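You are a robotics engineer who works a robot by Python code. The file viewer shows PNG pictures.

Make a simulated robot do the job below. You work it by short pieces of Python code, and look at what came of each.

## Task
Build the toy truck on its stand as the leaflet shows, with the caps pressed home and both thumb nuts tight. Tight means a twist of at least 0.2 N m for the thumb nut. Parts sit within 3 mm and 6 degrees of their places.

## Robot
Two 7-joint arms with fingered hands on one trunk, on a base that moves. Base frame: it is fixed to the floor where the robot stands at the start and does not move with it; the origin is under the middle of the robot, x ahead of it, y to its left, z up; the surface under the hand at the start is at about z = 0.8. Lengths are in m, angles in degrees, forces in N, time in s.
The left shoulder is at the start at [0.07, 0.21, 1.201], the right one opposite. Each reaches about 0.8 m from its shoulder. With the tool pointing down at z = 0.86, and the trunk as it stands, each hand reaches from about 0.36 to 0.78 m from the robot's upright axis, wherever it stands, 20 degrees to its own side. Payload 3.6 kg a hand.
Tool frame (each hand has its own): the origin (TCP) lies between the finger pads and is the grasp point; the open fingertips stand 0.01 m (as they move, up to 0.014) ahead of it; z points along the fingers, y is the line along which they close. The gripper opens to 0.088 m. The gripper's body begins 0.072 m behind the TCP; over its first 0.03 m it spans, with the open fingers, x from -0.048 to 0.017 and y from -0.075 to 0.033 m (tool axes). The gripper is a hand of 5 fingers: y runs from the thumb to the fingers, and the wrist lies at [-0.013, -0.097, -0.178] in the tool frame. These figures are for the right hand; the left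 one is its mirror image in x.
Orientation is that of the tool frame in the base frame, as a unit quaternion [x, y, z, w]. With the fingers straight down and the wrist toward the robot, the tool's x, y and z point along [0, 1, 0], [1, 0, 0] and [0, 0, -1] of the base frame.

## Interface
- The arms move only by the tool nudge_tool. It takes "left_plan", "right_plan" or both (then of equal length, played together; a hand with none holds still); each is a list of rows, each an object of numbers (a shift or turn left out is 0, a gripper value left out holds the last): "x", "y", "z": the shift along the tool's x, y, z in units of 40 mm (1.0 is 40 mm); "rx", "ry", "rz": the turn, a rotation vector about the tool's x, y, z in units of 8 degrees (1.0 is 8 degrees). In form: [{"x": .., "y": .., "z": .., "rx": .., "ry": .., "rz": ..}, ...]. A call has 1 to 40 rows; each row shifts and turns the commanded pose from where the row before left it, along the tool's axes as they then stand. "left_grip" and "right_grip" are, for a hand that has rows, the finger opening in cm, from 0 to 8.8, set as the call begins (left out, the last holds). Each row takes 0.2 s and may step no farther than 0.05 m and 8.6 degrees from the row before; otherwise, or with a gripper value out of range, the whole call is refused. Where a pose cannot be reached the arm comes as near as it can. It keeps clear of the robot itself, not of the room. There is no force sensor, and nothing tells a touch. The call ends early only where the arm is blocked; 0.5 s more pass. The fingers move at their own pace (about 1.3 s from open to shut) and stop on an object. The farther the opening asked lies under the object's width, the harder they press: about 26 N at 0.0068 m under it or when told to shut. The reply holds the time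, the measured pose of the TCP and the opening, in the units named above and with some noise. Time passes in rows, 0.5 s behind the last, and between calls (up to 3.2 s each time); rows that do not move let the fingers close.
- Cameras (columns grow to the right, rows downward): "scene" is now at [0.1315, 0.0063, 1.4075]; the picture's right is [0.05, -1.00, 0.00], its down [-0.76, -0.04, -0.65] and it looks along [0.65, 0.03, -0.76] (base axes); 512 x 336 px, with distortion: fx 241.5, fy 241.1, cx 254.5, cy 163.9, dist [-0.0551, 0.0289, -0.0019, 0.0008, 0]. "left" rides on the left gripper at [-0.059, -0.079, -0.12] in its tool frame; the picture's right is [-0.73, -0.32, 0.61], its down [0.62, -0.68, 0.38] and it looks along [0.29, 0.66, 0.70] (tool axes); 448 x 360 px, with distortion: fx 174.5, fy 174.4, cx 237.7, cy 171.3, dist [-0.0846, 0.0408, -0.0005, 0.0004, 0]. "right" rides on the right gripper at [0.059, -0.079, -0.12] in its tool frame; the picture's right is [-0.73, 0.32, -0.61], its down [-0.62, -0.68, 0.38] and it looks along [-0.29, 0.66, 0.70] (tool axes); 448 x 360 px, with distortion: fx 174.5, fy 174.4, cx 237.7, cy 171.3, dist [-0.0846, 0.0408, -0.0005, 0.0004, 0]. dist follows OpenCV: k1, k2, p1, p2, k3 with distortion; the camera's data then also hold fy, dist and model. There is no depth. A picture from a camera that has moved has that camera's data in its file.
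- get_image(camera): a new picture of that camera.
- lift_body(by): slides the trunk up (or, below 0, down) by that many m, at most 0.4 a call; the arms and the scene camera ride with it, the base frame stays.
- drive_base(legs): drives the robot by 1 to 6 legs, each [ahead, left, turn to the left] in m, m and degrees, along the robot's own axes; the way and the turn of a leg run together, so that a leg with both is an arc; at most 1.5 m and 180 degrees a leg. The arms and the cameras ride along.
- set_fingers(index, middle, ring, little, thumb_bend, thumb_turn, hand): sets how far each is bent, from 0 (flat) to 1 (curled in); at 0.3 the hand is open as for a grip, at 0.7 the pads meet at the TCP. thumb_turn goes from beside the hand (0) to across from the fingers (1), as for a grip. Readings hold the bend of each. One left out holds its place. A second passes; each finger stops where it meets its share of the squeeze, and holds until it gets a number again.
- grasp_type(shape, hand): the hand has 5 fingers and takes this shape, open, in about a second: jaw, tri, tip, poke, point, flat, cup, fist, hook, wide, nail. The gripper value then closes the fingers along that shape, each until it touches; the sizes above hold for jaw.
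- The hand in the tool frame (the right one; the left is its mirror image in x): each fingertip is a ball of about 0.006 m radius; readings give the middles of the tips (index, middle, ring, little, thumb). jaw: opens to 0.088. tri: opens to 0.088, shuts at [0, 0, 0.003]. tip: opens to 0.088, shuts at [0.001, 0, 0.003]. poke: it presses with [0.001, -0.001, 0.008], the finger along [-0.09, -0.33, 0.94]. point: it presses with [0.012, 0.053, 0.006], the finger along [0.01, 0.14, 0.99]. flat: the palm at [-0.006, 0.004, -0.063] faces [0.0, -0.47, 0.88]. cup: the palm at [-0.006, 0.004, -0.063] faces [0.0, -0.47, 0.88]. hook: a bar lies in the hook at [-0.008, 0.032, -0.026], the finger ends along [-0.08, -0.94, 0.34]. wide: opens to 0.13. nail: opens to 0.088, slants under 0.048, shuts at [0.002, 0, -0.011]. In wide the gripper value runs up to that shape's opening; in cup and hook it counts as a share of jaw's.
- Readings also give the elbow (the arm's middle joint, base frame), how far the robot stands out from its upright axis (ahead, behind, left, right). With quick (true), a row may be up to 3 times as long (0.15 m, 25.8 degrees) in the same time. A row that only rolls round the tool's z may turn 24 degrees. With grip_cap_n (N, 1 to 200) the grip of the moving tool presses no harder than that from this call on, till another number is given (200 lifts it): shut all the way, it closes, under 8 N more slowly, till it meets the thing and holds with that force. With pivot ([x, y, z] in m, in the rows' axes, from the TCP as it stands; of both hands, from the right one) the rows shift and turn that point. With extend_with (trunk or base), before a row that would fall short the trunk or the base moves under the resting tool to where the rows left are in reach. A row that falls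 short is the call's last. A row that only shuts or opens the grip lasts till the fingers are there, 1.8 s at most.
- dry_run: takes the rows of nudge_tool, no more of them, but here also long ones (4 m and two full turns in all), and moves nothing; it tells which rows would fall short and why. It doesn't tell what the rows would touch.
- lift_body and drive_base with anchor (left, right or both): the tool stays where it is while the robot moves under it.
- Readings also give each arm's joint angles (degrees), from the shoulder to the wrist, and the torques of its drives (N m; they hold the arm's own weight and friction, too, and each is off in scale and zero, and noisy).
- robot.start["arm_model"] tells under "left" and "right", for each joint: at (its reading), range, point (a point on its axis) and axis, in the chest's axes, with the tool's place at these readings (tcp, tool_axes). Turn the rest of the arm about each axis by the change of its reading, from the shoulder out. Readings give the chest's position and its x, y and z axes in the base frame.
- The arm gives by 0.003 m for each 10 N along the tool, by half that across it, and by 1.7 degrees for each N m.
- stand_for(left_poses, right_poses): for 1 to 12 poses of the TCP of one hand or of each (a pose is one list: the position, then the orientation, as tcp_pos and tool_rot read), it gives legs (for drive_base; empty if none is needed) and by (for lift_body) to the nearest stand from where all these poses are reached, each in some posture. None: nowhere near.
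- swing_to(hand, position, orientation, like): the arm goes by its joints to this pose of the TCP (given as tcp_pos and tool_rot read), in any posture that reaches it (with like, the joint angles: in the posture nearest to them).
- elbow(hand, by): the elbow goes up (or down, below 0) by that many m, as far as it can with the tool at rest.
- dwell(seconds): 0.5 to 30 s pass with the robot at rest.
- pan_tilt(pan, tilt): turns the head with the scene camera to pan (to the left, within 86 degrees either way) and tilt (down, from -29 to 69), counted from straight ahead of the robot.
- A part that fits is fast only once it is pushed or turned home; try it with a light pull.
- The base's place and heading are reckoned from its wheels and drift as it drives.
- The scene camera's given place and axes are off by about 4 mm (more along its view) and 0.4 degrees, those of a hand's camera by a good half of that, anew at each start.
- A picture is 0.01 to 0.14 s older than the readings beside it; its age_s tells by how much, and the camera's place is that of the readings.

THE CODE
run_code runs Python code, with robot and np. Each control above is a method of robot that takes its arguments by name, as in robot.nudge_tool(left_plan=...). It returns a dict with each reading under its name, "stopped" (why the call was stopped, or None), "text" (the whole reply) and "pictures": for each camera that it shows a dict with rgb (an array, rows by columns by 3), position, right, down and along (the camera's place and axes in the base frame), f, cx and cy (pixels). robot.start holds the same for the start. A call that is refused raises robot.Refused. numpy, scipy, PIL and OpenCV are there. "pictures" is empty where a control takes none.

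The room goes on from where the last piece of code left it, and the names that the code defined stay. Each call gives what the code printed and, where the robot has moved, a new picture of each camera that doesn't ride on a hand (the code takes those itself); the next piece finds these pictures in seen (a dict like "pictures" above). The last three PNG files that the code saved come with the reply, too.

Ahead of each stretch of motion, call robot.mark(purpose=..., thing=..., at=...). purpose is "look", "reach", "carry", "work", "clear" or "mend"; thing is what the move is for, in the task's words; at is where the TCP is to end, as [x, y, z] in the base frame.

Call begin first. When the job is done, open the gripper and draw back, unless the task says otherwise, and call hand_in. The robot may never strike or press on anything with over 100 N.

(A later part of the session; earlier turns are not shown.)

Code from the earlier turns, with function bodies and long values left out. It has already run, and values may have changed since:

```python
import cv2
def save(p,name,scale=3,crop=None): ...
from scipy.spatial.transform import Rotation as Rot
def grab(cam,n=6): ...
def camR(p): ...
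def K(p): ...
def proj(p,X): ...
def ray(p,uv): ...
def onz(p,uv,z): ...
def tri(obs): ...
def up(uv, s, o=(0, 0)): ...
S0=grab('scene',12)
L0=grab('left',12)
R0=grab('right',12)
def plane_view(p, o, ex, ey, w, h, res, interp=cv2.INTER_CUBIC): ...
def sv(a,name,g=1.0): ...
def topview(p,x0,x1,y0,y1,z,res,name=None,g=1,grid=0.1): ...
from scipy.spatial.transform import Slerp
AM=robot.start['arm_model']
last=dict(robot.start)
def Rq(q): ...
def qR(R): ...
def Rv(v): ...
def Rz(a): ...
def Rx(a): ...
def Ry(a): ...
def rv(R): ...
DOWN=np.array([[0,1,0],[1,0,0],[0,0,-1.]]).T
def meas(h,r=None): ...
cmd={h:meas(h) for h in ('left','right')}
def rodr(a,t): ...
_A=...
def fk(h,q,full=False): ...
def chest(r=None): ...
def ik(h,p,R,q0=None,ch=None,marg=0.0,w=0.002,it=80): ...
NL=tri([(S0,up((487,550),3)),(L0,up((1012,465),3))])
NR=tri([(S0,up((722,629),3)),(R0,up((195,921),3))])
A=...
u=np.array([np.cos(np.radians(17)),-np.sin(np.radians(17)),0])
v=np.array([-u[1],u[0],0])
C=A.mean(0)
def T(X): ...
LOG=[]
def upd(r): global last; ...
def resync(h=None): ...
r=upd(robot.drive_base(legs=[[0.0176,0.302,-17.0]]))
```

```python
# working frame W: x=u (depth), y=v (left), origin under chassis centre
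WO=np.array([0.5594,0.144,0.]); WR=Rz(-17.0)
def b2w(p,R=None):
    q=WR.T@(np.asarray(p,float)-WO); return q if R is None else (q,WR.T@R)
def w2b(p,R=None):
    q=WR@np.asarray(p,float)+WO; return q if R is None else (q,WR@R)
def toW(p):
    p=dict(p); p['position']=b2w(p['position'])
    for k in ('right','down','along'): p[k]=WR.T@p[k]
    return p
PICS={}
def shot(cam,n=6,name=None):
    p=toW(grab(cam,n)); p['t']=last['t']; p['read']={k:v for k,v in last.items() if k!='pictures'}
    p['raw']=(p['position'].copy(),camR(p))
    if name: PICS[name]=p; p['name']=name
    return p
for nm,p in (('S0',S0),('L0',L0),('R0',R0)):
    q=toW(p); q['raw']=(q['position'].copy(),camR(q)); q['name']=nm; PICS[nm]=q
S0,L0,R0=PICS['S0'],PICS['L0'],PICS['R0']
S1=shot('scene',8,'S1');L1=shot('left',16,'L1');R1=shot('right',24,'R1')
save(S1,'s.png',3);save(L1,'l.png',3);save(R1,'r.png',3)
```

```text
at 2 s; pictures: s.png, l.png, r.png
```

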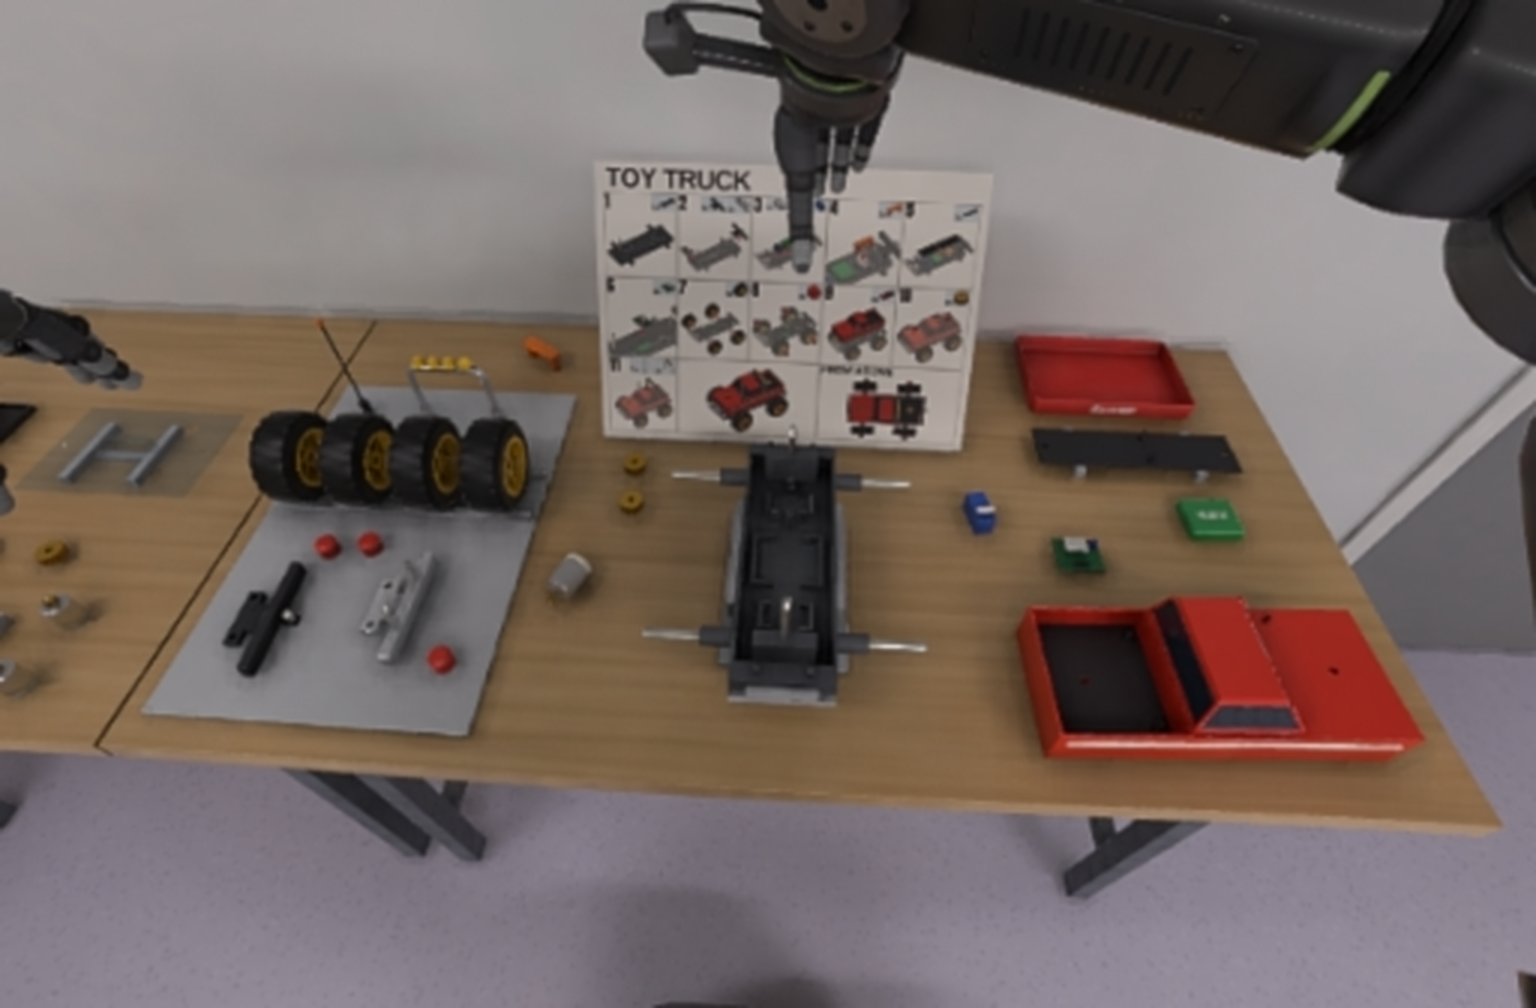

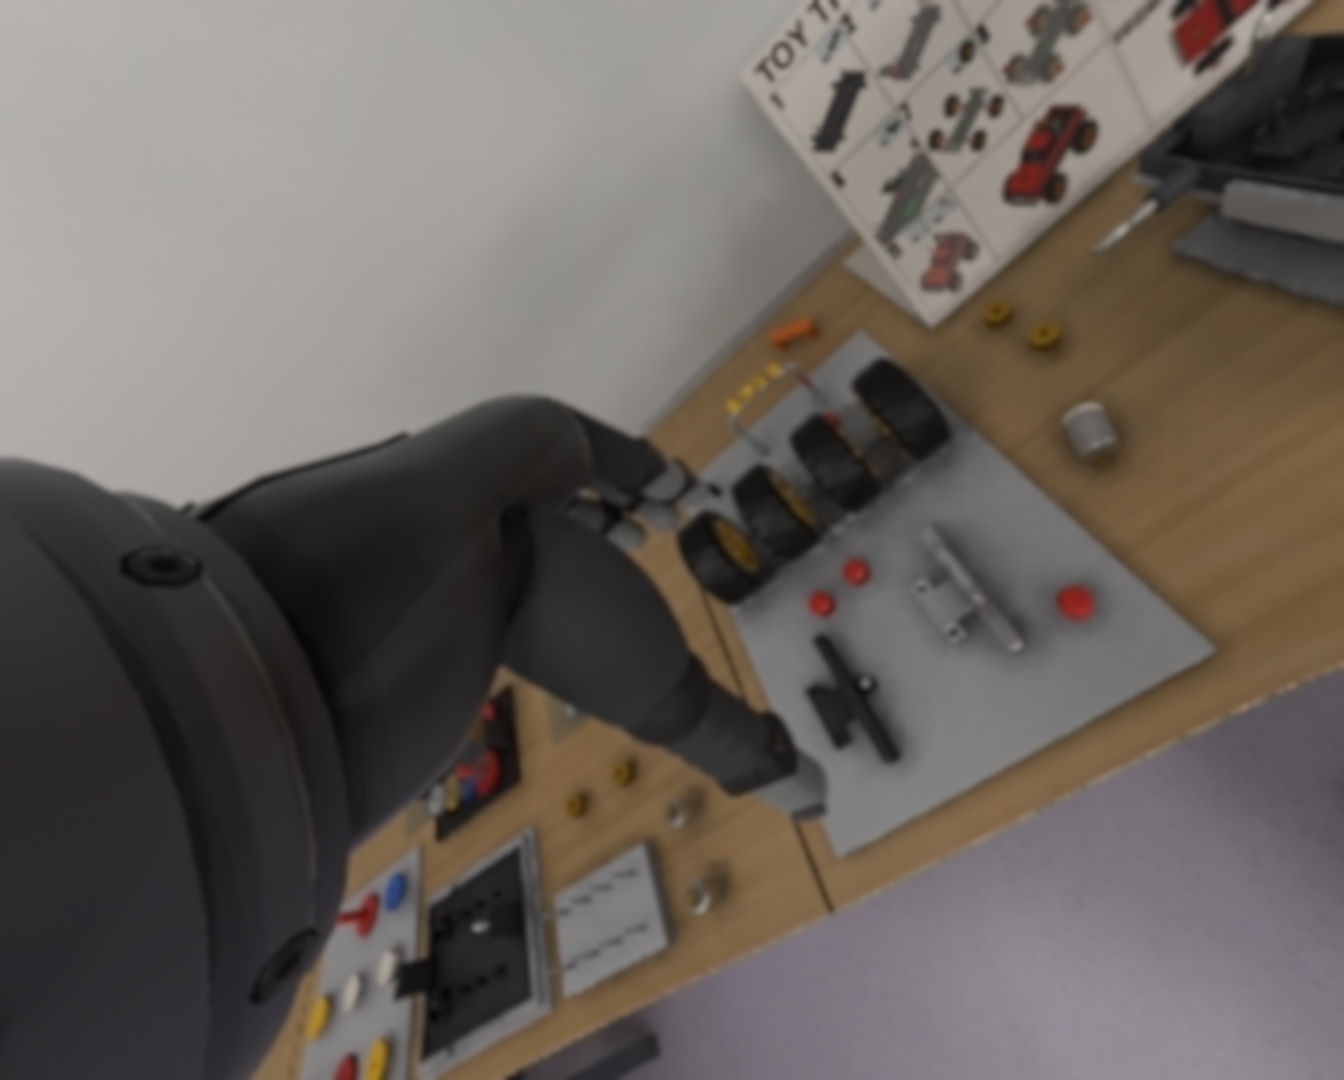

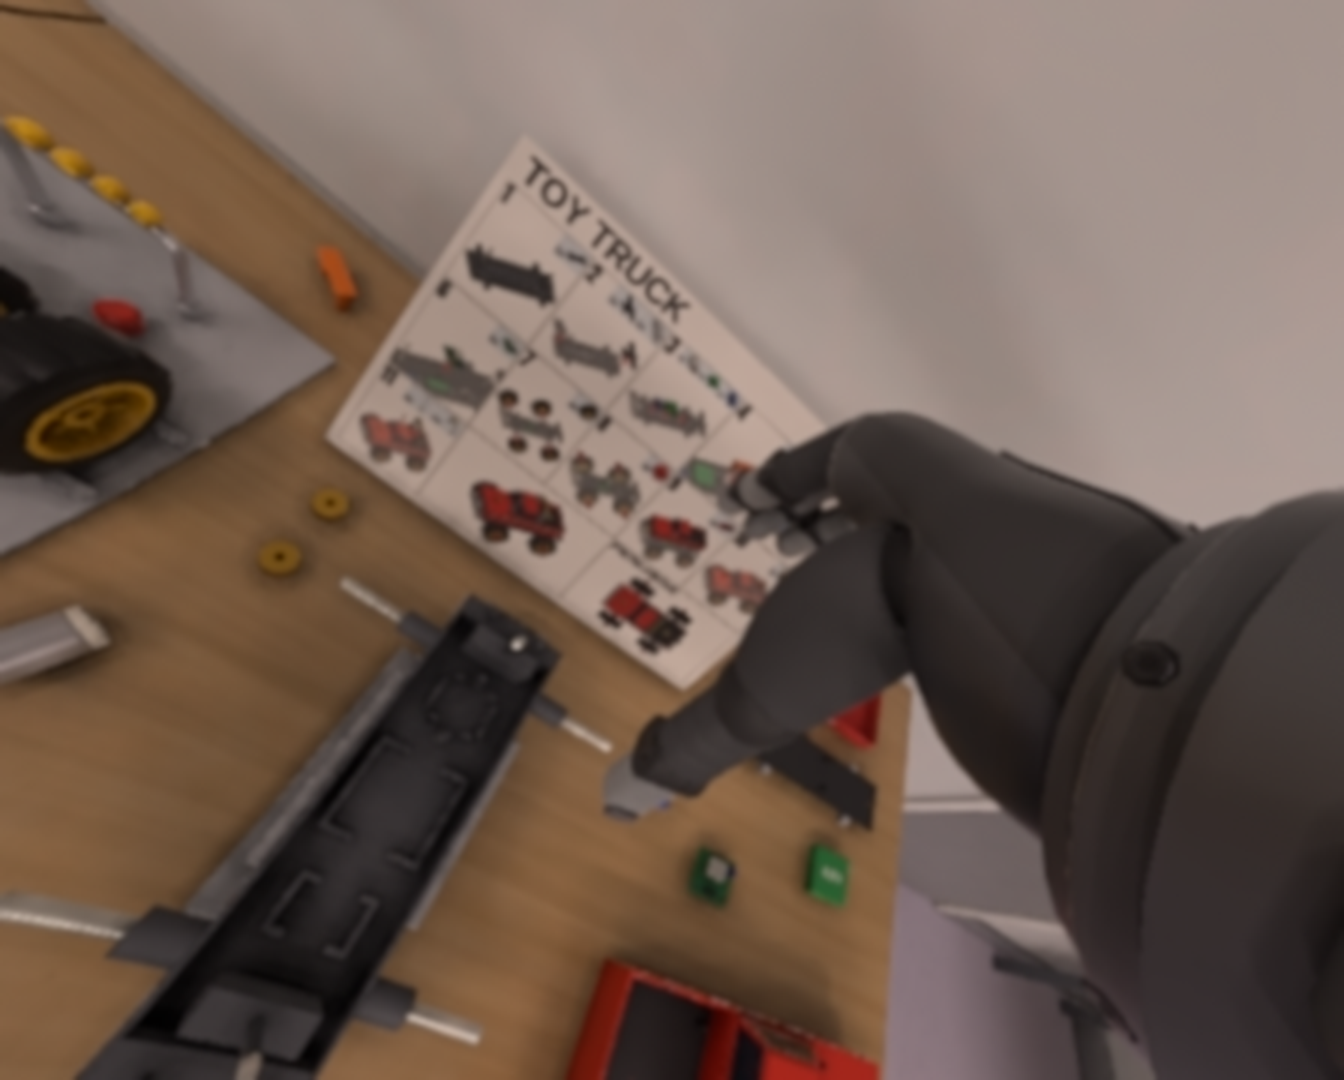

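```python
CAMT={}
for h,P in (('right',R1),('left',L1)):
    p,R=b2w(*meas(h)); CAMT[h]=(R.T@(P['position']-p),R.T@camR(P)); print(h,CAMT[h])
def vcam(h,p,R,src=None):
    q=dict(src or (R1 if h=='right' else L1)); t,Rc=CAMT[h]; q['position']=p+R@t; M=R@Rc
    q['right'],q['down'],q['along']=M[:,0],M[:,1],M[:,2]; return q
def ikw(h,p,R,**k):
    q,ep,er,el=ik(h,*w2b(p,R),**k); return np.round(q),round(ep*1000,1),round(er,1),np.round(b2w(el),2)
for nm,s0,s1,l1,r1 in [('TL',(587,127),(595,162),(740,73),(523,135)),('BL',(565,381),(604,436),(932,329),(325,437)),('BR',(884,463),(962,450),None,(682,690)),('TR',(951,188),(993,174),None,None)]:
    obs=[(P,up(q,3)) for P,q in ((S0,s0),(S1,s1),(L1,l1),(R1,r1)) if q]
    print(nm,tri(obs))
LO=np.array([0.196,0.01,0.812]); LU=np.array([0.5,0,0.866]); LN=np.array([-0.866,0,0.5])
cells={i+1:LO+LU*(0.215 if i<5 else 0.13)+np.array([0,0.16-0.08*(i%5),0]) for i in range(10)}
cells[11]=LO+LU*0.047+np.array([0,0.16,0]); cells[12]=LO+LU*0.047+np.array([0,0.045,0]); cells[13]=LO+LU*0.047+np.array([0,-0.12,0])
handpoly=np.array([(720,490),(830,430),(880,412),(960,430),(1200,530),(1344,490),(1344,1080),(1075,1080),(1045,830),(915,680),(800,735),(690,795),(620,820),(603,800),(640,725),(715,690),(770,590),(790,555)],np.float32)/3
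HP=np.array([[0.005,0.049,0.002],[-0.009,0.05,0.003],[-0.023,0.05,0],[-0.036,0.048,-0.016],[0,-0.05,0],[0.012,0.055,-0.03],[-0.04,0.055,-0.03],[0.015,0.04,-0.06],[-0.045,0.04,-0.06]])
def lookpose(vv,s,yaw,pitch=0,clear=0.03):
    R=Rz(yaw)@Ry(-pitch)@DOWN
    ext=max((R@(HP-CAMT['right'][0]).T).T@(-LN))+0.006
    c=LO+LU*s+np.array([0,vv-0.01,0])+LN*(ext+clear)
    return c-R@CAMT['right'][0],R,ext+clear
for a in [(0.14,0.22,-25,0),(0.14,0.22,-15,10),(-0.03,0.22,-25,0),(-0.03,0.22,-35,0),(0.13,0.2,-20,0)]:
    p,R,d=lookpose(*a); q=vcam('right',p,R); print(a,p,d,ikw('right',p,R))
    print('  ',[(k,tuple(proj(q,X).astype(int).tolist()),int(np.linalg.norm(proj(q,X+[0,0.04,0])-proj(q,X-[0,0.04,0]))),int(np.linalg.norm(proj(q,X+0.04*LU)-proj(q,X-0.04*LU)))) for k,X in cells.items() if cv2.pointPolygonTest(handpoly,tuple(map(float,proj(q,X))),True)<-10 and 0<proj(q,X)[0]<448 and 0<proj(q,X)[1]<360])
```

```text
right (array([ 0.059 , -0.0801, -0.1219]), array([[-0.7261, -0.6241, -0.2887],
       [ 0.324 , -0.6808,  0.6569],
       [-0.6065,  0.3834,  0.6965]]))
left (array([-0.0598, -0.0803, -0.1201]), array([[-0.7261,  0.6222,  0.2926],
       [-0.3222, -0.6838,  0.6547],
       [ 0.6074,  0.3811,  0.697 ]]))
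TL (array([0.3457, 0.2139, 1.0682]), [array([ 0.4, -1.1]), array([ 0.5, -0.6]), array([1.5, 1.3]), array([-1.8, -1.3])])
BL (array([0.204 , 0.2176, 0.808 ]), [array([ 0.7, -0.6]), array([ 1.2, -0.2]), array([0.3, 0.7]), array([-2.4, -0.8])])
BR (array([ 0.2006, -0.1954,  0.8103]), [array([ 0.7, -0.3]), array([ 0.4, -0.8]), array([-1.7,  0.5])])
TR (array([ 0.3436, -0.1934,  1.0638]), [array([-0.,  0.]), array([ 0., -0.])])
(0.14, 0.22, -25, 0) [0.1982 0.0527 0.9703] 0.17945644134607838 (array([  86.,  -16., -104.,   19.,   65.,  -67.,   72.]), np.float64(44.3), np.float64(2.4), array([-0.16, -0.1 ,  1.18]))
   [(1, (123, 24), 187, 132), (2, (217, 83), 84, 87), (3, (274, 119), 54, 69), (6, (98, 126), 117, 79), (7, (181, 154), 71, 63), (11, (82, 191), 97, 54), (12, (182, 209), 54, 44)]
(0.14, 0.22, -15, 10) [0.2158 0.0571 0.9954] 0.19799751716386885 (array([  87.,  -18., -103.,   19.,   57.,  -58.,   68.]), np.float64(20.2), np.float64(0.9), array([-0.17, -0.09,  1.18]))
   [(1, (144, 77), 105, 86), (2, (214, 125), 70, 71), (6, (104, 151), 96, 72), (7, (175, 184), 66, 61), (8, (227, 207), 48, 53), (11, (71, 213), 96, 62), (12, (168, 240), 55, 48)]
(-0.03, 0.22, -25, 0) [ 0.1982 -0.1173  0.9703] 0.17945644134607838 (array([  89.,   10., -101.,   47.,   62.,  -66.,   72.]), np.float64(0.0), np.float64(0.0), array([-0.14, -0.24,  1.19]))
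   [(3, (106, 12), 236, 149), (4, (208, 77), 89, 90), (5, (268, 115), 57, 71), (8, (85, 121), 132, 82), (9, (173, 151), 75, 65), (10, (231, 171), 51, 55), (13, (179, 209), 55, 44)]
(-0.03, 0.22, -35, 0) [ 0.1968 -0.1243  0.9619] 0.16265019043424944 (array([  88.,    7., -103.,   42.,   62.,  -70.,   79.]), np.float64(0.0), np.float64(0.0), array([-0.14, -0.22,  1.19]))
   [(4, (185, 60), 110, 110), (5, (257, 97), 60, 79), (8, (42, 127), 238, 102), (9, (157, 149), 85, 71), (10, (223, 161), 53, 58), (13, (173, 207), 59, 44)]
(0.13, 0.2, -20, 0) [0.1891 0.0471 0.9568] 0.1869600160855985 (array([  84.,  -17., -101.,   19.,   62.,  -64.,   67.]), np.float64(19.4), np.float64(0.9), array([-0.17, -0.09,  1.17]))
   [(2, (229, 67), 86, 90), (3, (284, 111), 57, 72), (6, (108, 102), 115, 83), (7, (188, 139), 73, 67), (11, (87, 170), 95, 58), (12, (185, 200), 56, 47)]
at 2 s; pictures: none, as the robot has not moved
```

```python
LO=np.array([0.202,0.011,0.81]); LU=np.array([0.487,0,0.873]); LN=np.array([-0.873,0,0.487])
cells={i+1:LO+LU*(0.21 if i<5 else 0.127)+np.array([0,0.16-0.08*(i%5),0]) for i in range(10)}
cells[11]=LO+LU*0.047+np.array([0,0.16,0]); cells[12]=LO+LU*0.047+np.array([0,0.045,0]); cells[13]=LO+LU*0.047+np.array([0,-0.12,0])
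def score(a,ks):
    vv,s,yaw,pitch,roll=a
    R=Rz(yaw)@Ry(-pitch)@Rx(roll)@DOWN
    ext=max((R@(HP-CAMT['right'][0]).T).T@(-LN))+0.006
    c=LO+LU*s+np.array([0,vv-0.01,0])+LN*(ext+0.028); p=c-R@CAMT['right'][0]
    q=vcam('right',p,R); sc=0; info=[]
    for k,w in ks.items():
        X=cells[k]; Q=proj(q,[X+[0,0.036*i,0]+0.03*j*LU for i in(-1,1) for j in (-1,1)])
        ok=all(cv2.pointPolygonTest(handpoly,tuple(map(float,z)),True)<0 and 0<z[0]<448 and 0<z[1]<360 for z in Q)
        J=np.stack([proj(q,X+[0,0.001,0])-proj(q,X),proj(q,X+0.001*LU)-proj(q,X)]); s_=np.linalg.svd(J)[1]
        sc+=w*(np.log(s_[1])+0.3*np.log(s_[0]) if ok else -3); info.append((k,ok,round(s_[1],2)))
    return sc,p,R,info
rng=np.random.default_rng(0)
LOOK=[]
for ks in ({2:1,3:1.5,6:1,7:0.5,11:0.5,8:0.3},{4:1.5,5:1,9:0.3,13:0.5,8:0.3}):
    c=[]
    for i in range(5000):
        a=(rng.uniform(-0.12,0.2),rng.uniform(0.1,0.28),rng.uniform(-55,10),rng.uniform(-10,40),rng.uniform(-20,40))
        sc,p,R,info=score(a,ks)
        if p[2]>0.95: c.append((sc,a,p,R,info))
    c.sort(key=lambda t:-t[0]); n=0
    for sc,a,p,R,info in c[:300]:
        k=ikw('right',p,R,marg=3)
        if k[1]<1:
            print(round(sc,2),np.round(a,2),p,info,k); n+=1
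            if n==1: LOOK.append((p,R))
            if n==3: break
```

```text
-1.05 [  0.07   0.25 -37.94  -9.89  23.59] [0.2059 0.0348 0.969 ] [(2, True, np.float64(1.05)), (3, True, np.float64(0.89)), (6, True, np.float64(0.74)), (7, True, np.float64(0.7)), (11, True, np.float64(0.5)), (8, True, np.float64(0.61))] (array([ 84., -11., -91.,  24.,  63., -59.,  89.]), np.float64(0.0), np.float64(0.0), array([-0.16, -0.13,  1.17]))
-1.22 [  0.02   0.24 -15.3   -5.91  19.36] [ 0.2013 -0.0086  0.9707] [(2, True, np.float64(0.93)), (3, True, np.float64(0.92)), (6, True, np.float64(0.7)), (7, True, np.float64(0.7)), (11, True, np.float64(0.52)), (8, True, np.float64(0.68))] (array([ 84.,   4., -90.,  41.,  69., -53.,  66.]), np.float64(0.0), np.float64(0.0), array([-0.14, -0.21,  1.17]))
-1.26 [ 0.01  0.21 -5.48 -4.65 17.2 ] [ 0.1922 -0.0169  0.9583] [(2, True, np.float64(0.91)), (3, True, np.float64(0.91)), (6, True, np.float64(0.69)), (7, True, np.float64(0.71)), (11, True, np.float64(0.53)), (8, True, np.float64(0.72))] (array([ 83.,   8., -90.,  45.,  71., -51.,  54.]), np.float64(0.0), np.float64(0.0), array([-0.15, -0.22,  1.16]))
-0.36 [ -0.11   0.23 -19.47  -4.93  12.84] [ 0.1978 -0.1561  0.9626] [(4, True, np.float64(1.06)), (5, True, np.float64(0.92)), (9, True, np.float64(0.78)), (13, True, np.float64(0.53)), (8, True, np.float64(0.83))] (array([ 86.,  23., -94.,  55.,  68., -55.,  64.]), np.float64(0.0), np.float64(0.0), array([-0.16, -0.3 ,  1.18]))
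-0.43 [ -0.07   0.24 -22.37  -9.25   5.61] [ 0.199  -0.1303  0.9668] [(4, True, np.float64(1.12)), (5, True, np.float64(0.85)), (9, True, np.float64(0.75)), (13, True, np.float64(0.47)), (8, True, np.float64(0.85))] (array([ 88.,  11., -96.,  39.,  73., -63.,  58.]), np.float64(0.0), np.float64(0.0), array([-0.14, -0.24,  1.18]))
-0.45 [ -0.06   0.24 -22.33  -8.63   3.27] [ 0.2016 -0.1335  0.9713] [(4, True, np.float64(1.12)), (5, True, np.float64(0.83)), (9, True, np.float64(0.75)), (13, True, np.float64(0.46)), (8, True, np.float64(0.86))] (array([ 88.,   9., -97.,  36.,  73., -64.,  56.]), np.float64(0.0), np.float64(0.0), array([-0.14, -0.23,  1.19]))
at 2 s; pictures: none, as the robot has not moved
```

```python
def cw(h): return b2w(*cmd[h])
def mw(h): return b2w(*meas(h))
def dense(start,wps,v,w):
    # wps: list of dict(p,R,v,w,r)
    P=[start[0]]+[np.asarray(a['p'],float) for a in wps]; Q=[start[1]]+[a['R'] for a in wps]
    n=len(wps); sl=Slerp(np.arange(n+1),Rot.from_matrix(np.array(Q)))
    def lin(s):
        s=min(max(s,0),n); i=min(int(s),n-1); return P[i]+(P[i+1]-P[i])*(s-i),sl(s)
    Ls=[max(np.linalg.norm(P[i+1]-P[i]),1e-6) for i in range(n)]
    S=np.linspace(0,n,60*n+1); out=[]
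    for s in S:
        p,R=lin(s); k=int(round(s))
        if 0<k<n:
            r=wps[k-1].get('r',0.03); a=min(0.5,r/Ls[k-1]); b=min(0.5,r/Ls[k])
            if r>0 and k-a<s<k+b:
                t=0.5*(s-(k-a))/a if s<k else 0.5+0.5*(s-k)/b
                p0,R0_=lin(k-a);p2,R2=lin(k+b);p1,R1_=lin(k)
                p=(1-t)**2*p0+2*t*(1-t)*p1+t*t*p2
                R=R1_*Rot.from_rotvec((1-t)**2*(R1_.inv()*R0_).as_rotvec()+t*t*(R1_.inv()*R2).as_rotvec())
        i=min(int(s),n-1)
        out.append((p,R,wps[i].get('v',v),wps[i].get('w',w)))
    return out
def timed(D,acc=0.014):
    # time (rows) along the dense path
    P=np.array([d[0] for d in D]); RR=Rot.concatenate([d[1] for d in D])
    dp=np.linalg.norm(np.diff(P,axis=0),axis=1); da=np.degrees((RR[:-1].inv()*RR[1:]).magnitude())
    ds=np.maximum(np.maximum(dp,da*0.004),1e-9)
    vl=ds/np.maximum(np.maximum(dp/np.array([d[2] for d in D[1:]]),da/np.array([d[3] for d in D[1:]])),1e-9)
    vl=np.minimum(vl,0.05); vv=vl.copy(); prev=0.005
    for i in range(len(vv)): vv[i]=min(vv[i],np.sqrt(prev**2+2*acc*ds[i])); prev=vv[i]
    prev=0.003
    for i in range(len(vv)-1,-1,-1): vv[i]=min(vv[i],np.sqrt(prev**2+2*acc*ds[i])); prev=vv[i]
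    return np.r_[0,np.cumsum(ds/vv)]+np.arange(len(P))*1e-9,P,RR
def sample(tp,N):
    t,P,RR=tp; ts=np.linspace(0,t[-1],N+1)[1:]; ts[-1]=t[-1]
    return list(zip(np.stack([np.interp(ts,t,P[:,i]) for i in range(3)],1),Slerp(t,RR)(ts).as_matrix()))
def torows(start,poses):
    p,R=start; rows=[]
    for q,Q in poses:
        d=R.T@(q-p)/0.04; a=rv(R.T@Q)/8
        rows.append(dict(x=float(d[0]),y=float(d[1]),z=float(d[2]),rx=float(a[0]),ry=float(a[1]),rz=float(a[2]))); p,R=q,Q
    return rows
def WP(p,R,**k): return dict(p=np.asarray(p,float),R=R,**k)
def plan(paths,v=0.04,w=7.5):
    tps={h:timed(dense(cw(h),wps,v,w)) for h,wps in paths.items()}
    N=max(1,int(np.ceil(max(t[0][-1] for t in tps.values()))))
    return {h:sample(t,N) for h,t in tps.items()}
def status(h):
    p,R=mw(h); c,C_=cw(h)
    print(h,'tcp',p,'err mm',np.round((p-c)*1000,1),'deg',np.round(rv(R@C_.T),1),'w',last[h+'_grip_width'],'q',last[h+'_joint angles'])
def play(poses,grips={},hold=0,dry=False,quiet=False,**kw):
    N=len(next(iter(poses.values()))); poses={h:list(P)+[P[-1]]*hold for h,P in poses.items()}; N+=hold
    if dry:
        st=max(1,int(np.ceil(N/40)))
        r=robot.dry_run(**{h+'_plan':torows(cw(h),P[::-1][::st][::-1]) for h,P in poses.items()}); print(N,'rows:',r['text']); return r
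    nch=int(np.ceil(N/40)); idx=np.linspace(0,N,nch+1).round().astype(int)
    for a,b in zip(idx[:-1],idx[1:]):
        args={h+'_plan':torows(cw(h),P[a:b]) for h,P in poses.items()}
        for h,g in grips.items():
            if g is not None: args[h+'_grip']=float(g)
        r=upd(robot.nudge_tool(**args,**kw))
        for h,P in poses.items(): cmd[h]=w2b(*P[b-1])
        if r.get('stopped'):
            print(r['text'][:600])
            for h in poses: status(h); resync(h)
            raise RuntimeError('stopped')
    if not quiet:
        for h in poses: status(h)
    return r
def go(h,wps,grip=None,v=0.04,w=7.5,**kw):
    if isinstance(wps,dict): wps=[wps]
    return play(plan({h:wps},v,w),{h:grip},**kw)
def mark(purpose,thing,p): robot.mark(purpose=purpose,thing=thing,at=[round(float(x),4) for x in w2b(p)])
print('far stud',tri([(S1,up((792,426),3)),(R1,up((517,642),3)),(S0,up((686,402),3))]))
print('near stud',tri([(S1,up((787,599),3)),(L0,up((1237,303),3)),(S0,up((577,543),3))]))
sc,p1,Rl1,info=score((0.03,0.245,-20,-6,19),{2:1,3:1.5,6:1,7:0.5,11:0.5,8:0.3,1:0}); print(p1,info,ikw('right',p1,Rl1))
print(cw('right')[0])
go('right',[WP(p1+[-0.04,0,0.06],Rl1,r=0.05),WP(p1,Rl1,v=0.025)],dry=True)
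```

```text
far stud (array([ 0.1099, -0.0011,  0.9222]), [array([1.4, 0.5]), array([-2.5, -0.4]), array([ 0.5, -1.1])])
near stud (array([-0.1008, -0.0013,  0.9534]), [array([ 1.9, -0.4]), array([-1.1,  3. ]), array([-0.6, -1.2])])
[ 0.206  -0.0066  0.9774] [(2, True, np.float64(0.95)), (3, True, np.float64(0.92)), (6, True, np.float64(0.71)), (7, True, np.float64(0.69)), (11, True, np.float64(0.53)), (8, True, np.float64(0.66)), (1, False, np.float64(1.01))] (array([ 85.,   2., -91.,  38.,  67., -55.,  70.]), np.float64(0.0), np.float64(0.0), array([-0.14, -0.19,  1.17]))
[ 0.0616 -0.0049  1.1679]
9 rows: every row is in reach
right fingertips at the last pose, as now bent (base frame): [[0.796, 0.055, 0.973], [0.788, 0.044, 0.967], [0.78, 0.033, 0.966], [0.769, 0.019, 0.977], [0.714, 0.11, 0.983]]
at 2 s; pictures: scene
```

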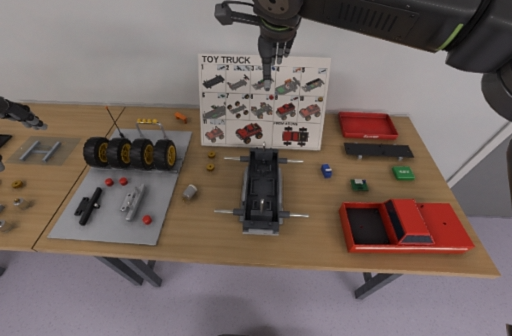

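```python
mark('look','leaflet',p1)
go('right',[WP(p1+[-0.04,0,0.06],Rl1,r=0.05),WP(p1,Rl1,v=0.025)])
R2=shot('right',40,'R2'); S2=shot('scene',6,'S2')
print(R2['position'],vcam('right',*cw('right'))['position'],vcam('right',*mw('right'))['position'],S2['position'],S1['position'])
def deconv(p,sig=1.0,k=0.004):
    a=p['rgb']; pad=16; a=np.pad(a,((pad,pad),(pad,pad),(0,0)),'reflect')
    fy=np.fft.fftfreq(a.shape[0])[:,None]; fx=np.fft.fftfreq(a.shape[1])[None,:]
    H=np.exp(-2*np.pi**2*sig**2*(fx**2+fy**2)); G=H*(1+k)/(H*H+k)
    o=np.real(np.fft.ifft2(np.fft.fft2(a,axes=(0,1))*G[...,None],axes=(0,1)))[pad:-pad,pad:-pad]
    q=dict(p); q['rgb']=np.clip(o,0,255); return q
def leaf(p,name,v0=0.22,v1=-0.2,s1=0.26,s0=0.0,res=0.00027):
    a=plane_view(p,LO+LU*s1+np.array([0,v0-LO[1],0]),[0,-1,0],-LU,v0-v1,s1-s0,res,cv2.INTER_LANCZOS4); sv(a*1.25,name)
save(deconv(R2),'r.png',3)
leaf(deconv(R2),'lf.png',0.22,-0.06,res=0.0002)
```

```text
right tcp [ 0.2073 -0.003   0.977 ] err mm [ 1.4  3.6 -0.4] deg [-0.  -0.1  0. ] w 0.0874 q [87.9, 2.1, -98.9, 39.2, 74.3, -52.7, 72.2]
[0.1511 0.0353 1.1165] [0.1499 0.031  1.1195] [0.151  0.0346 1.119 ] [-0.3876  0.0084  1.4075] [-0.3879  0.0064  1.4075]
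at 5 s; pictures: scene, r.png, lf.png
```

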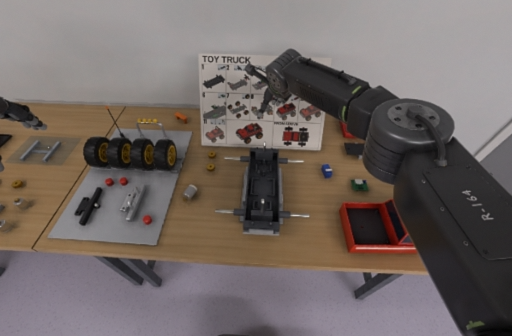

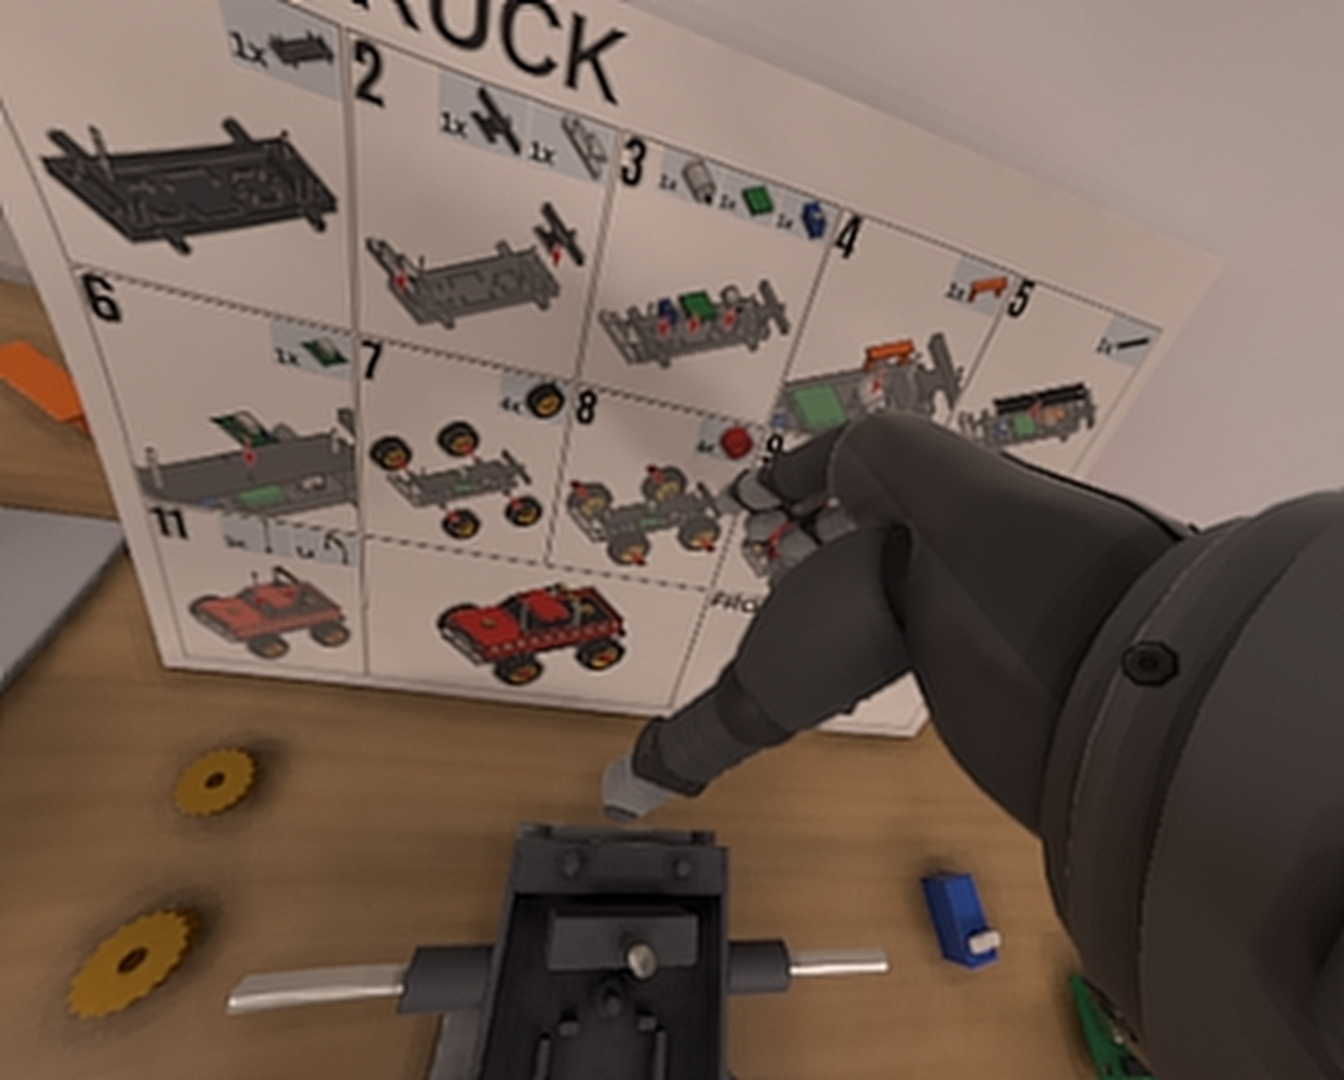

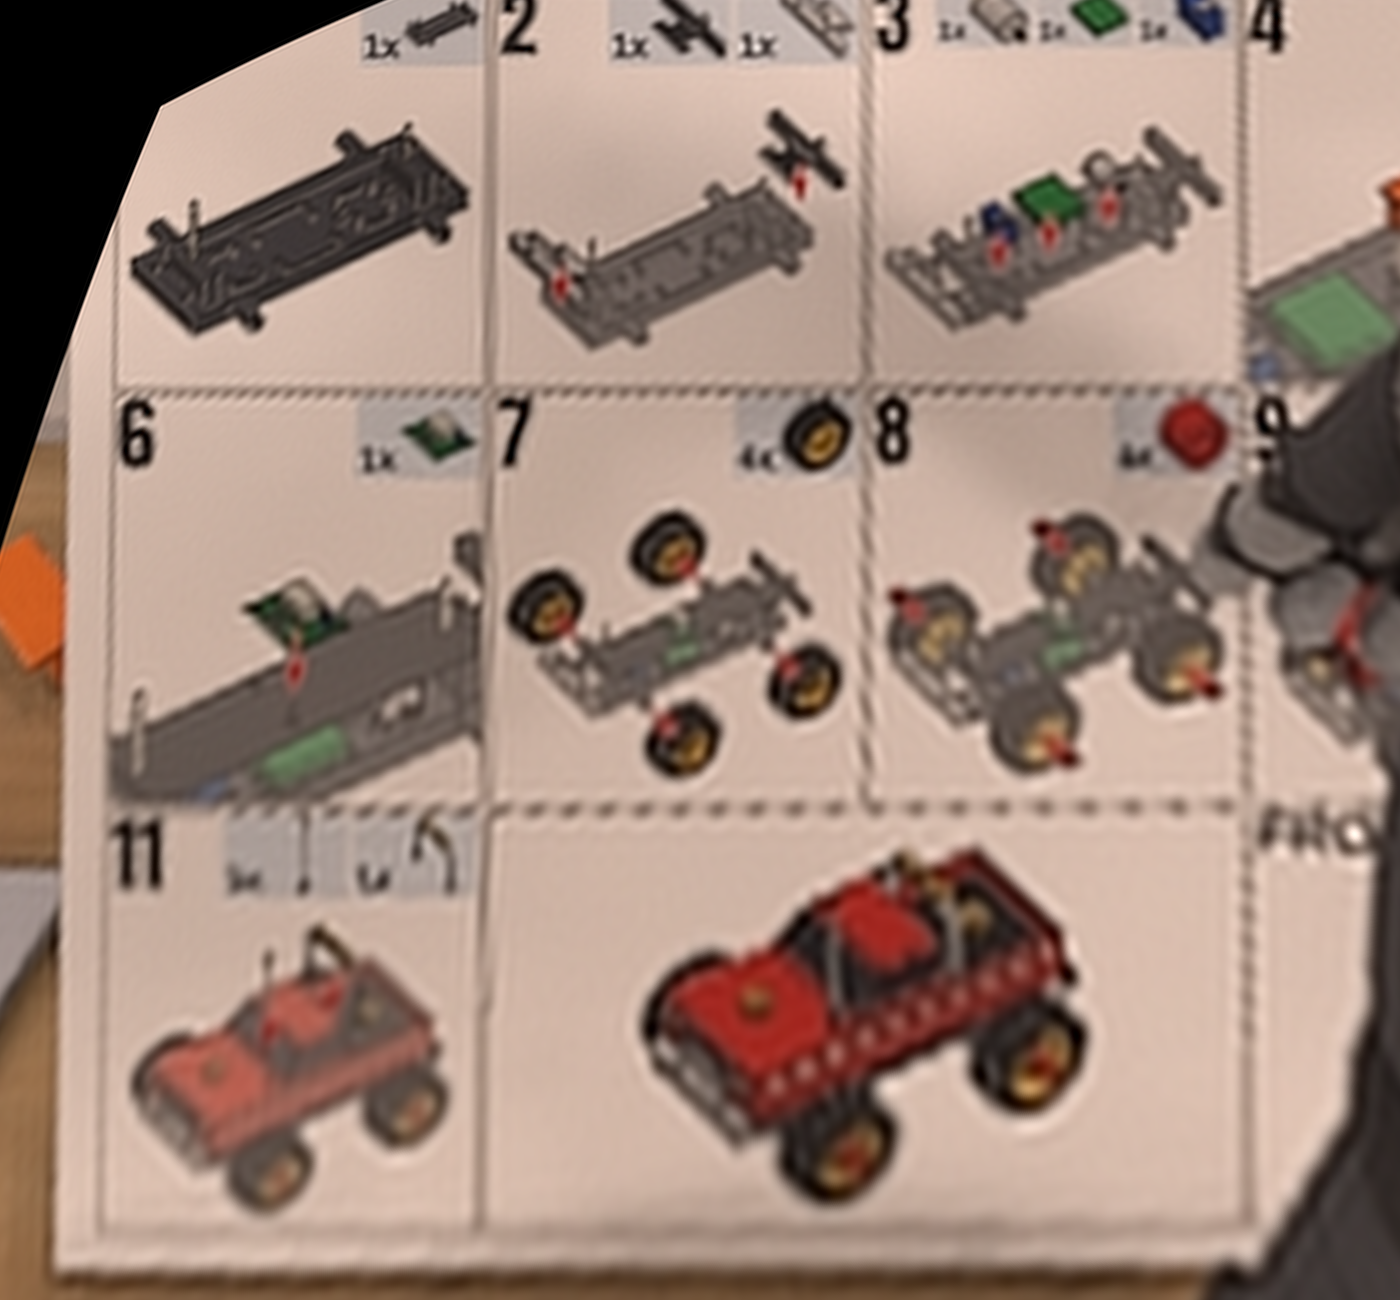

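```python
R2=shot('right',100,'R2')
D=deconv(R2,1.0,0.0015)
leaf(D,'c1.png',0.2,0.04,0.275,0.175,res=0.0001)
leaf(D,'c2.png',0.05,-0.12,0.275,0.175,res=0.00011)
leaf(D,'c3.png',0.2,0.04,0.185,0.095,res=0.0001)
```

```text
at 5 s; pictures: c1.png, c2.png, c3.png
```

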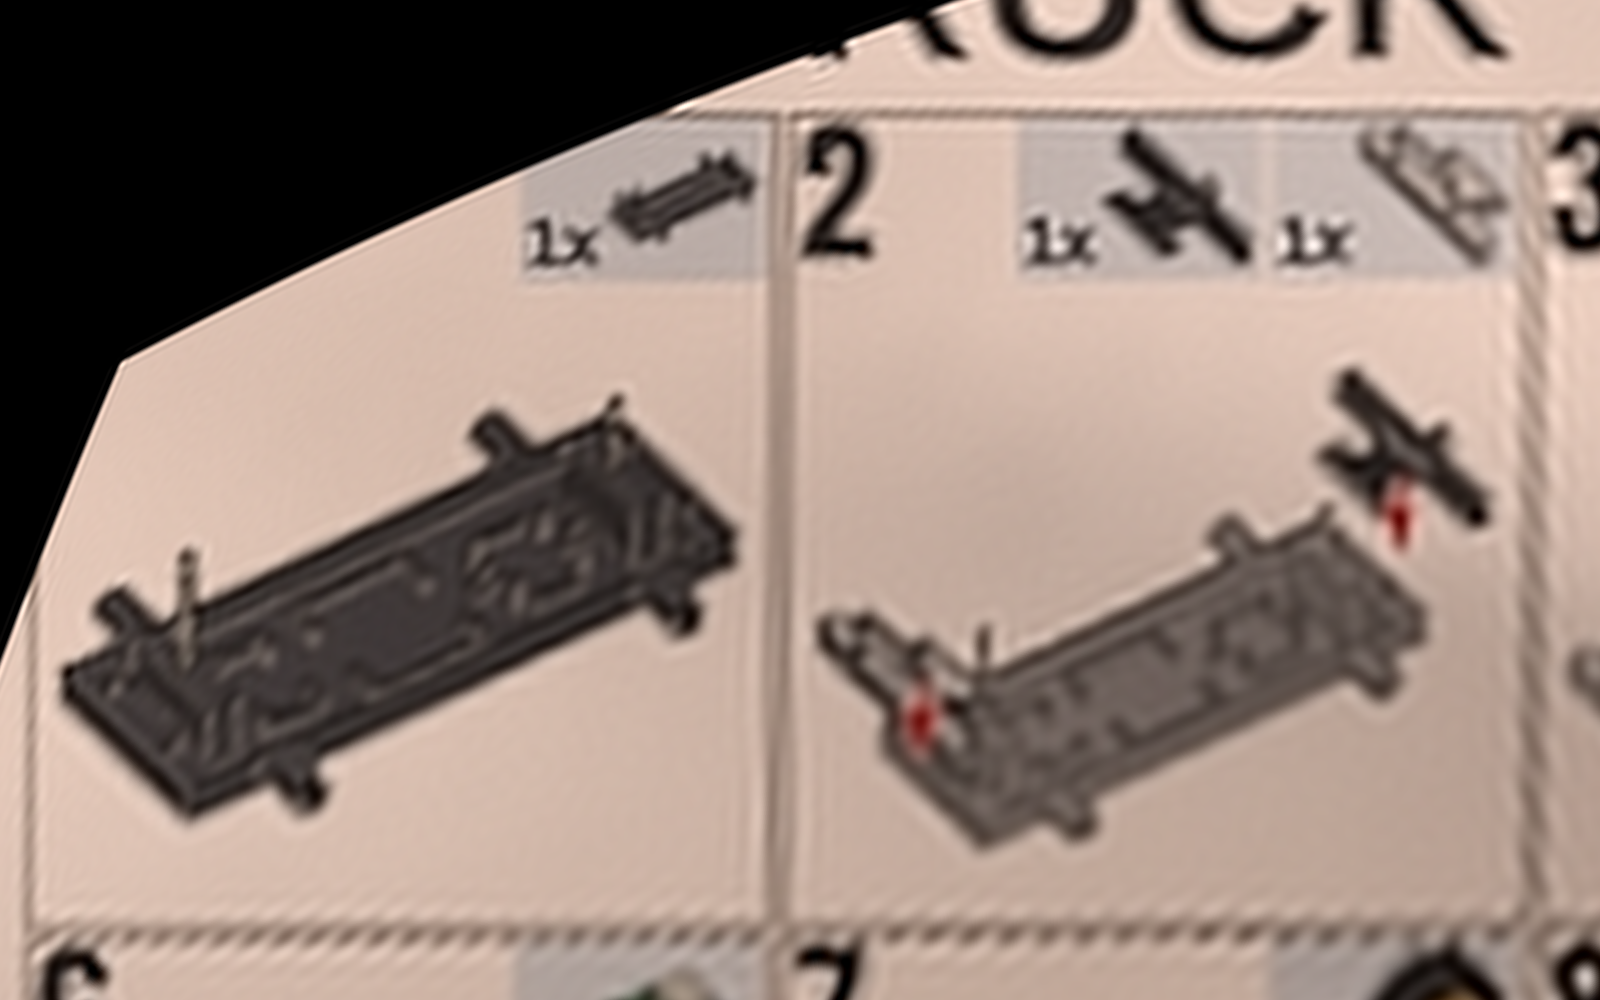

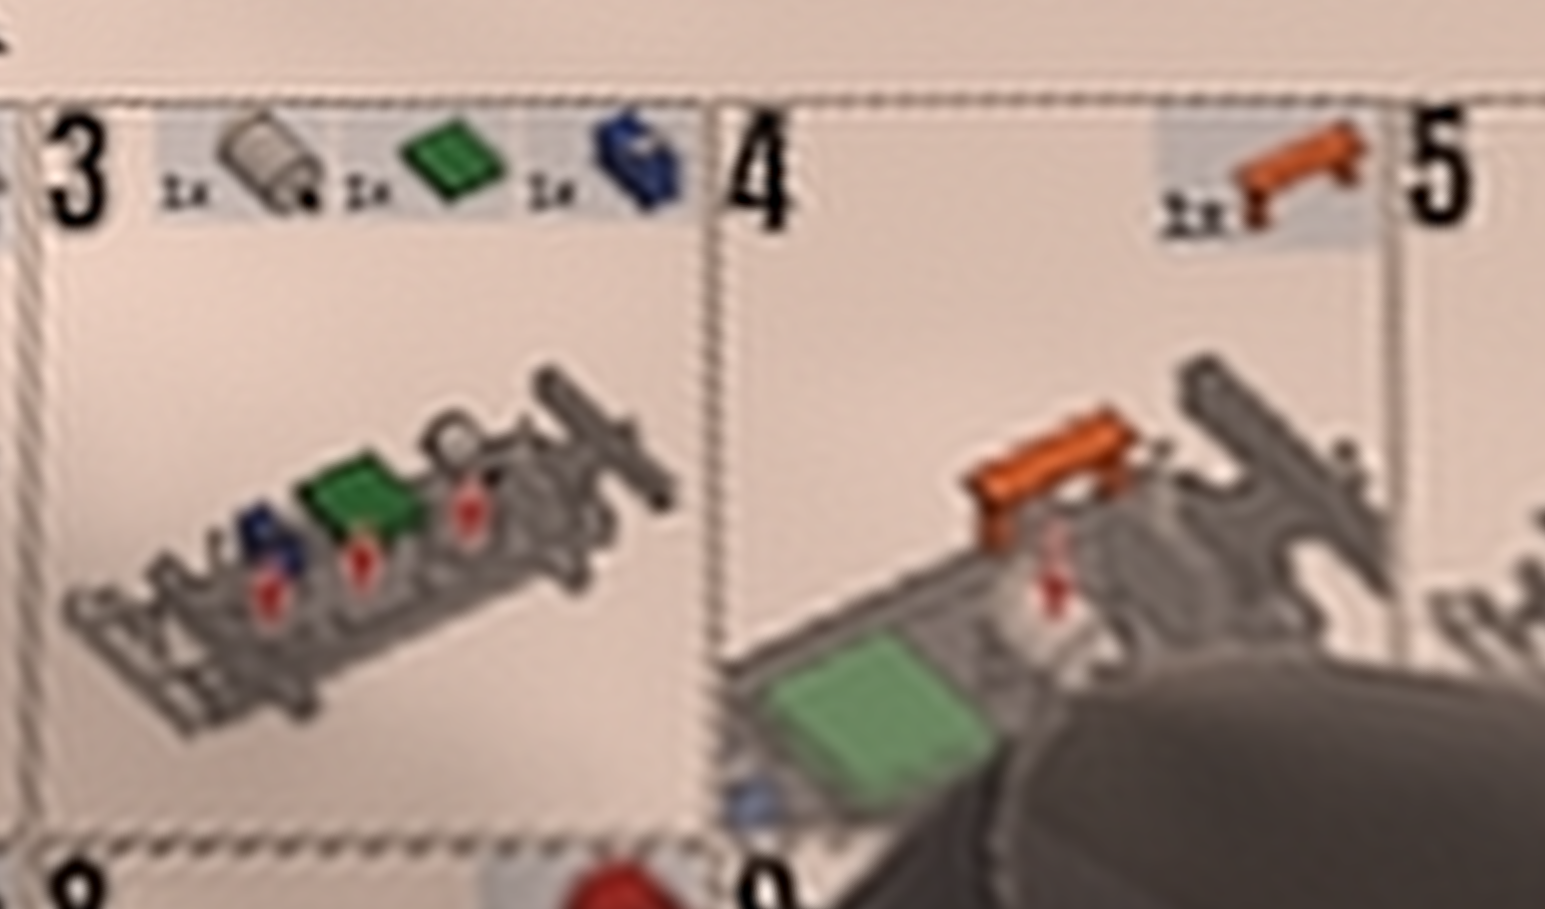

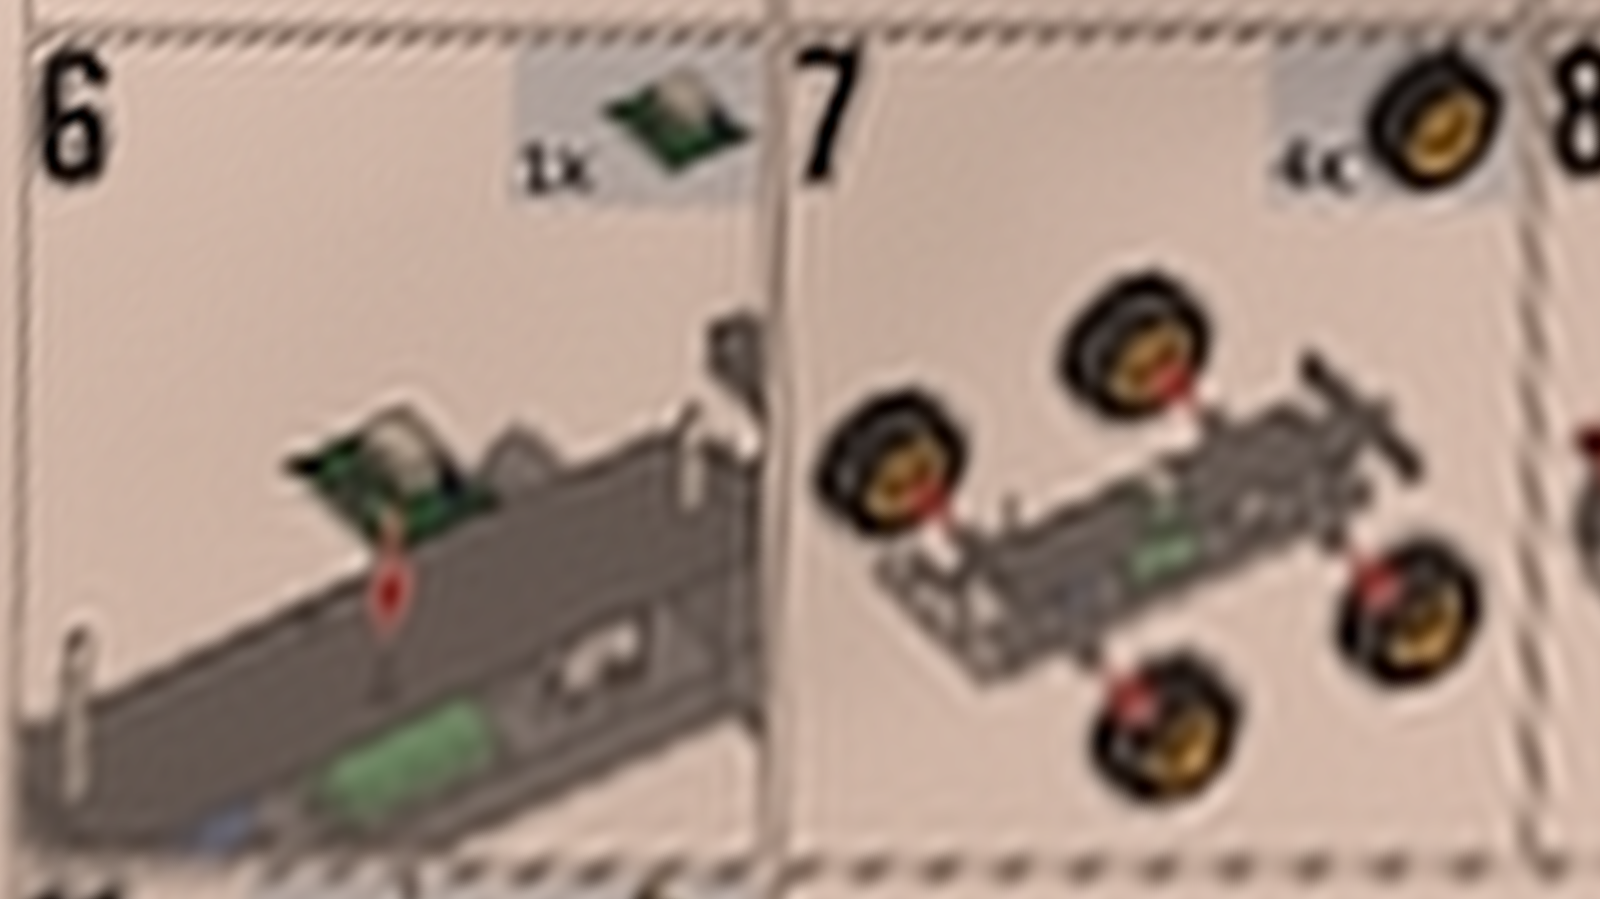

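```python
sc,p2,Rl2,info=score((-0.085,0.235,-20,-6,12),{4:1,5:1,9:1,10:1,13:1}); print(p2,info,ikw('right',p2,Rl2))
mark('look','leaflet',p2)
go('right',[WP(p2,Rl2,v=0.03)])
R3=shot('right',80,'R3'); S3=shot('scene',4,'S3')
print(R3['position'],vcam('right',*cw('right'))['position'],vcam('right',*mw('right'))['position'],S3['position'],last['robot x, y, heading'],last['chest position'])
D=deconv(R3,1.0,0.002)
save(D,'r.png',3)
leaf(D,'c1.png',-0.02,-0.2,0.275,0.175,res=0.00012)
leaf(D,'c2.png',0.05,-0.2,0.18,0.0,res=0.00017)
```

```text
[ 0.2009 -0.137   0.9688] [(4, True, np.float64(1.03)), (5, True, np.float64(0.86)), (9, True, np.float64(0.74)), (10, False, np.float64(0.64)), (13, True, np.float64(0.49))] (array([ 87.,  19., -95.,  51.,  70., -57.,  63.]), np.float64(0.0), np.float64(0.0), array([-0.15, -0.28,  1.18]))
right tcp [ 0.2005 -0.134   0.9698] err mm [-0.4  3.   1. ] deg [0.1 0.2 0. ] w 0.0874 q [89.3, 19.2, -100.6, 52.0, 74.5, -54.9, 65.0]
[ 0.1497 -0.0806  1.1075] [ 0.1501 -0.084   1.108 ] [ 0.1501 -0.0814  1.1092] [-0.3876  0.0079  1.4088] [0.0617, 0.2983, -17.7] [0.0661, 0.2989, 1.2014]
at 8 s; pictures: scene, r.png, c1.png, c2.png
```

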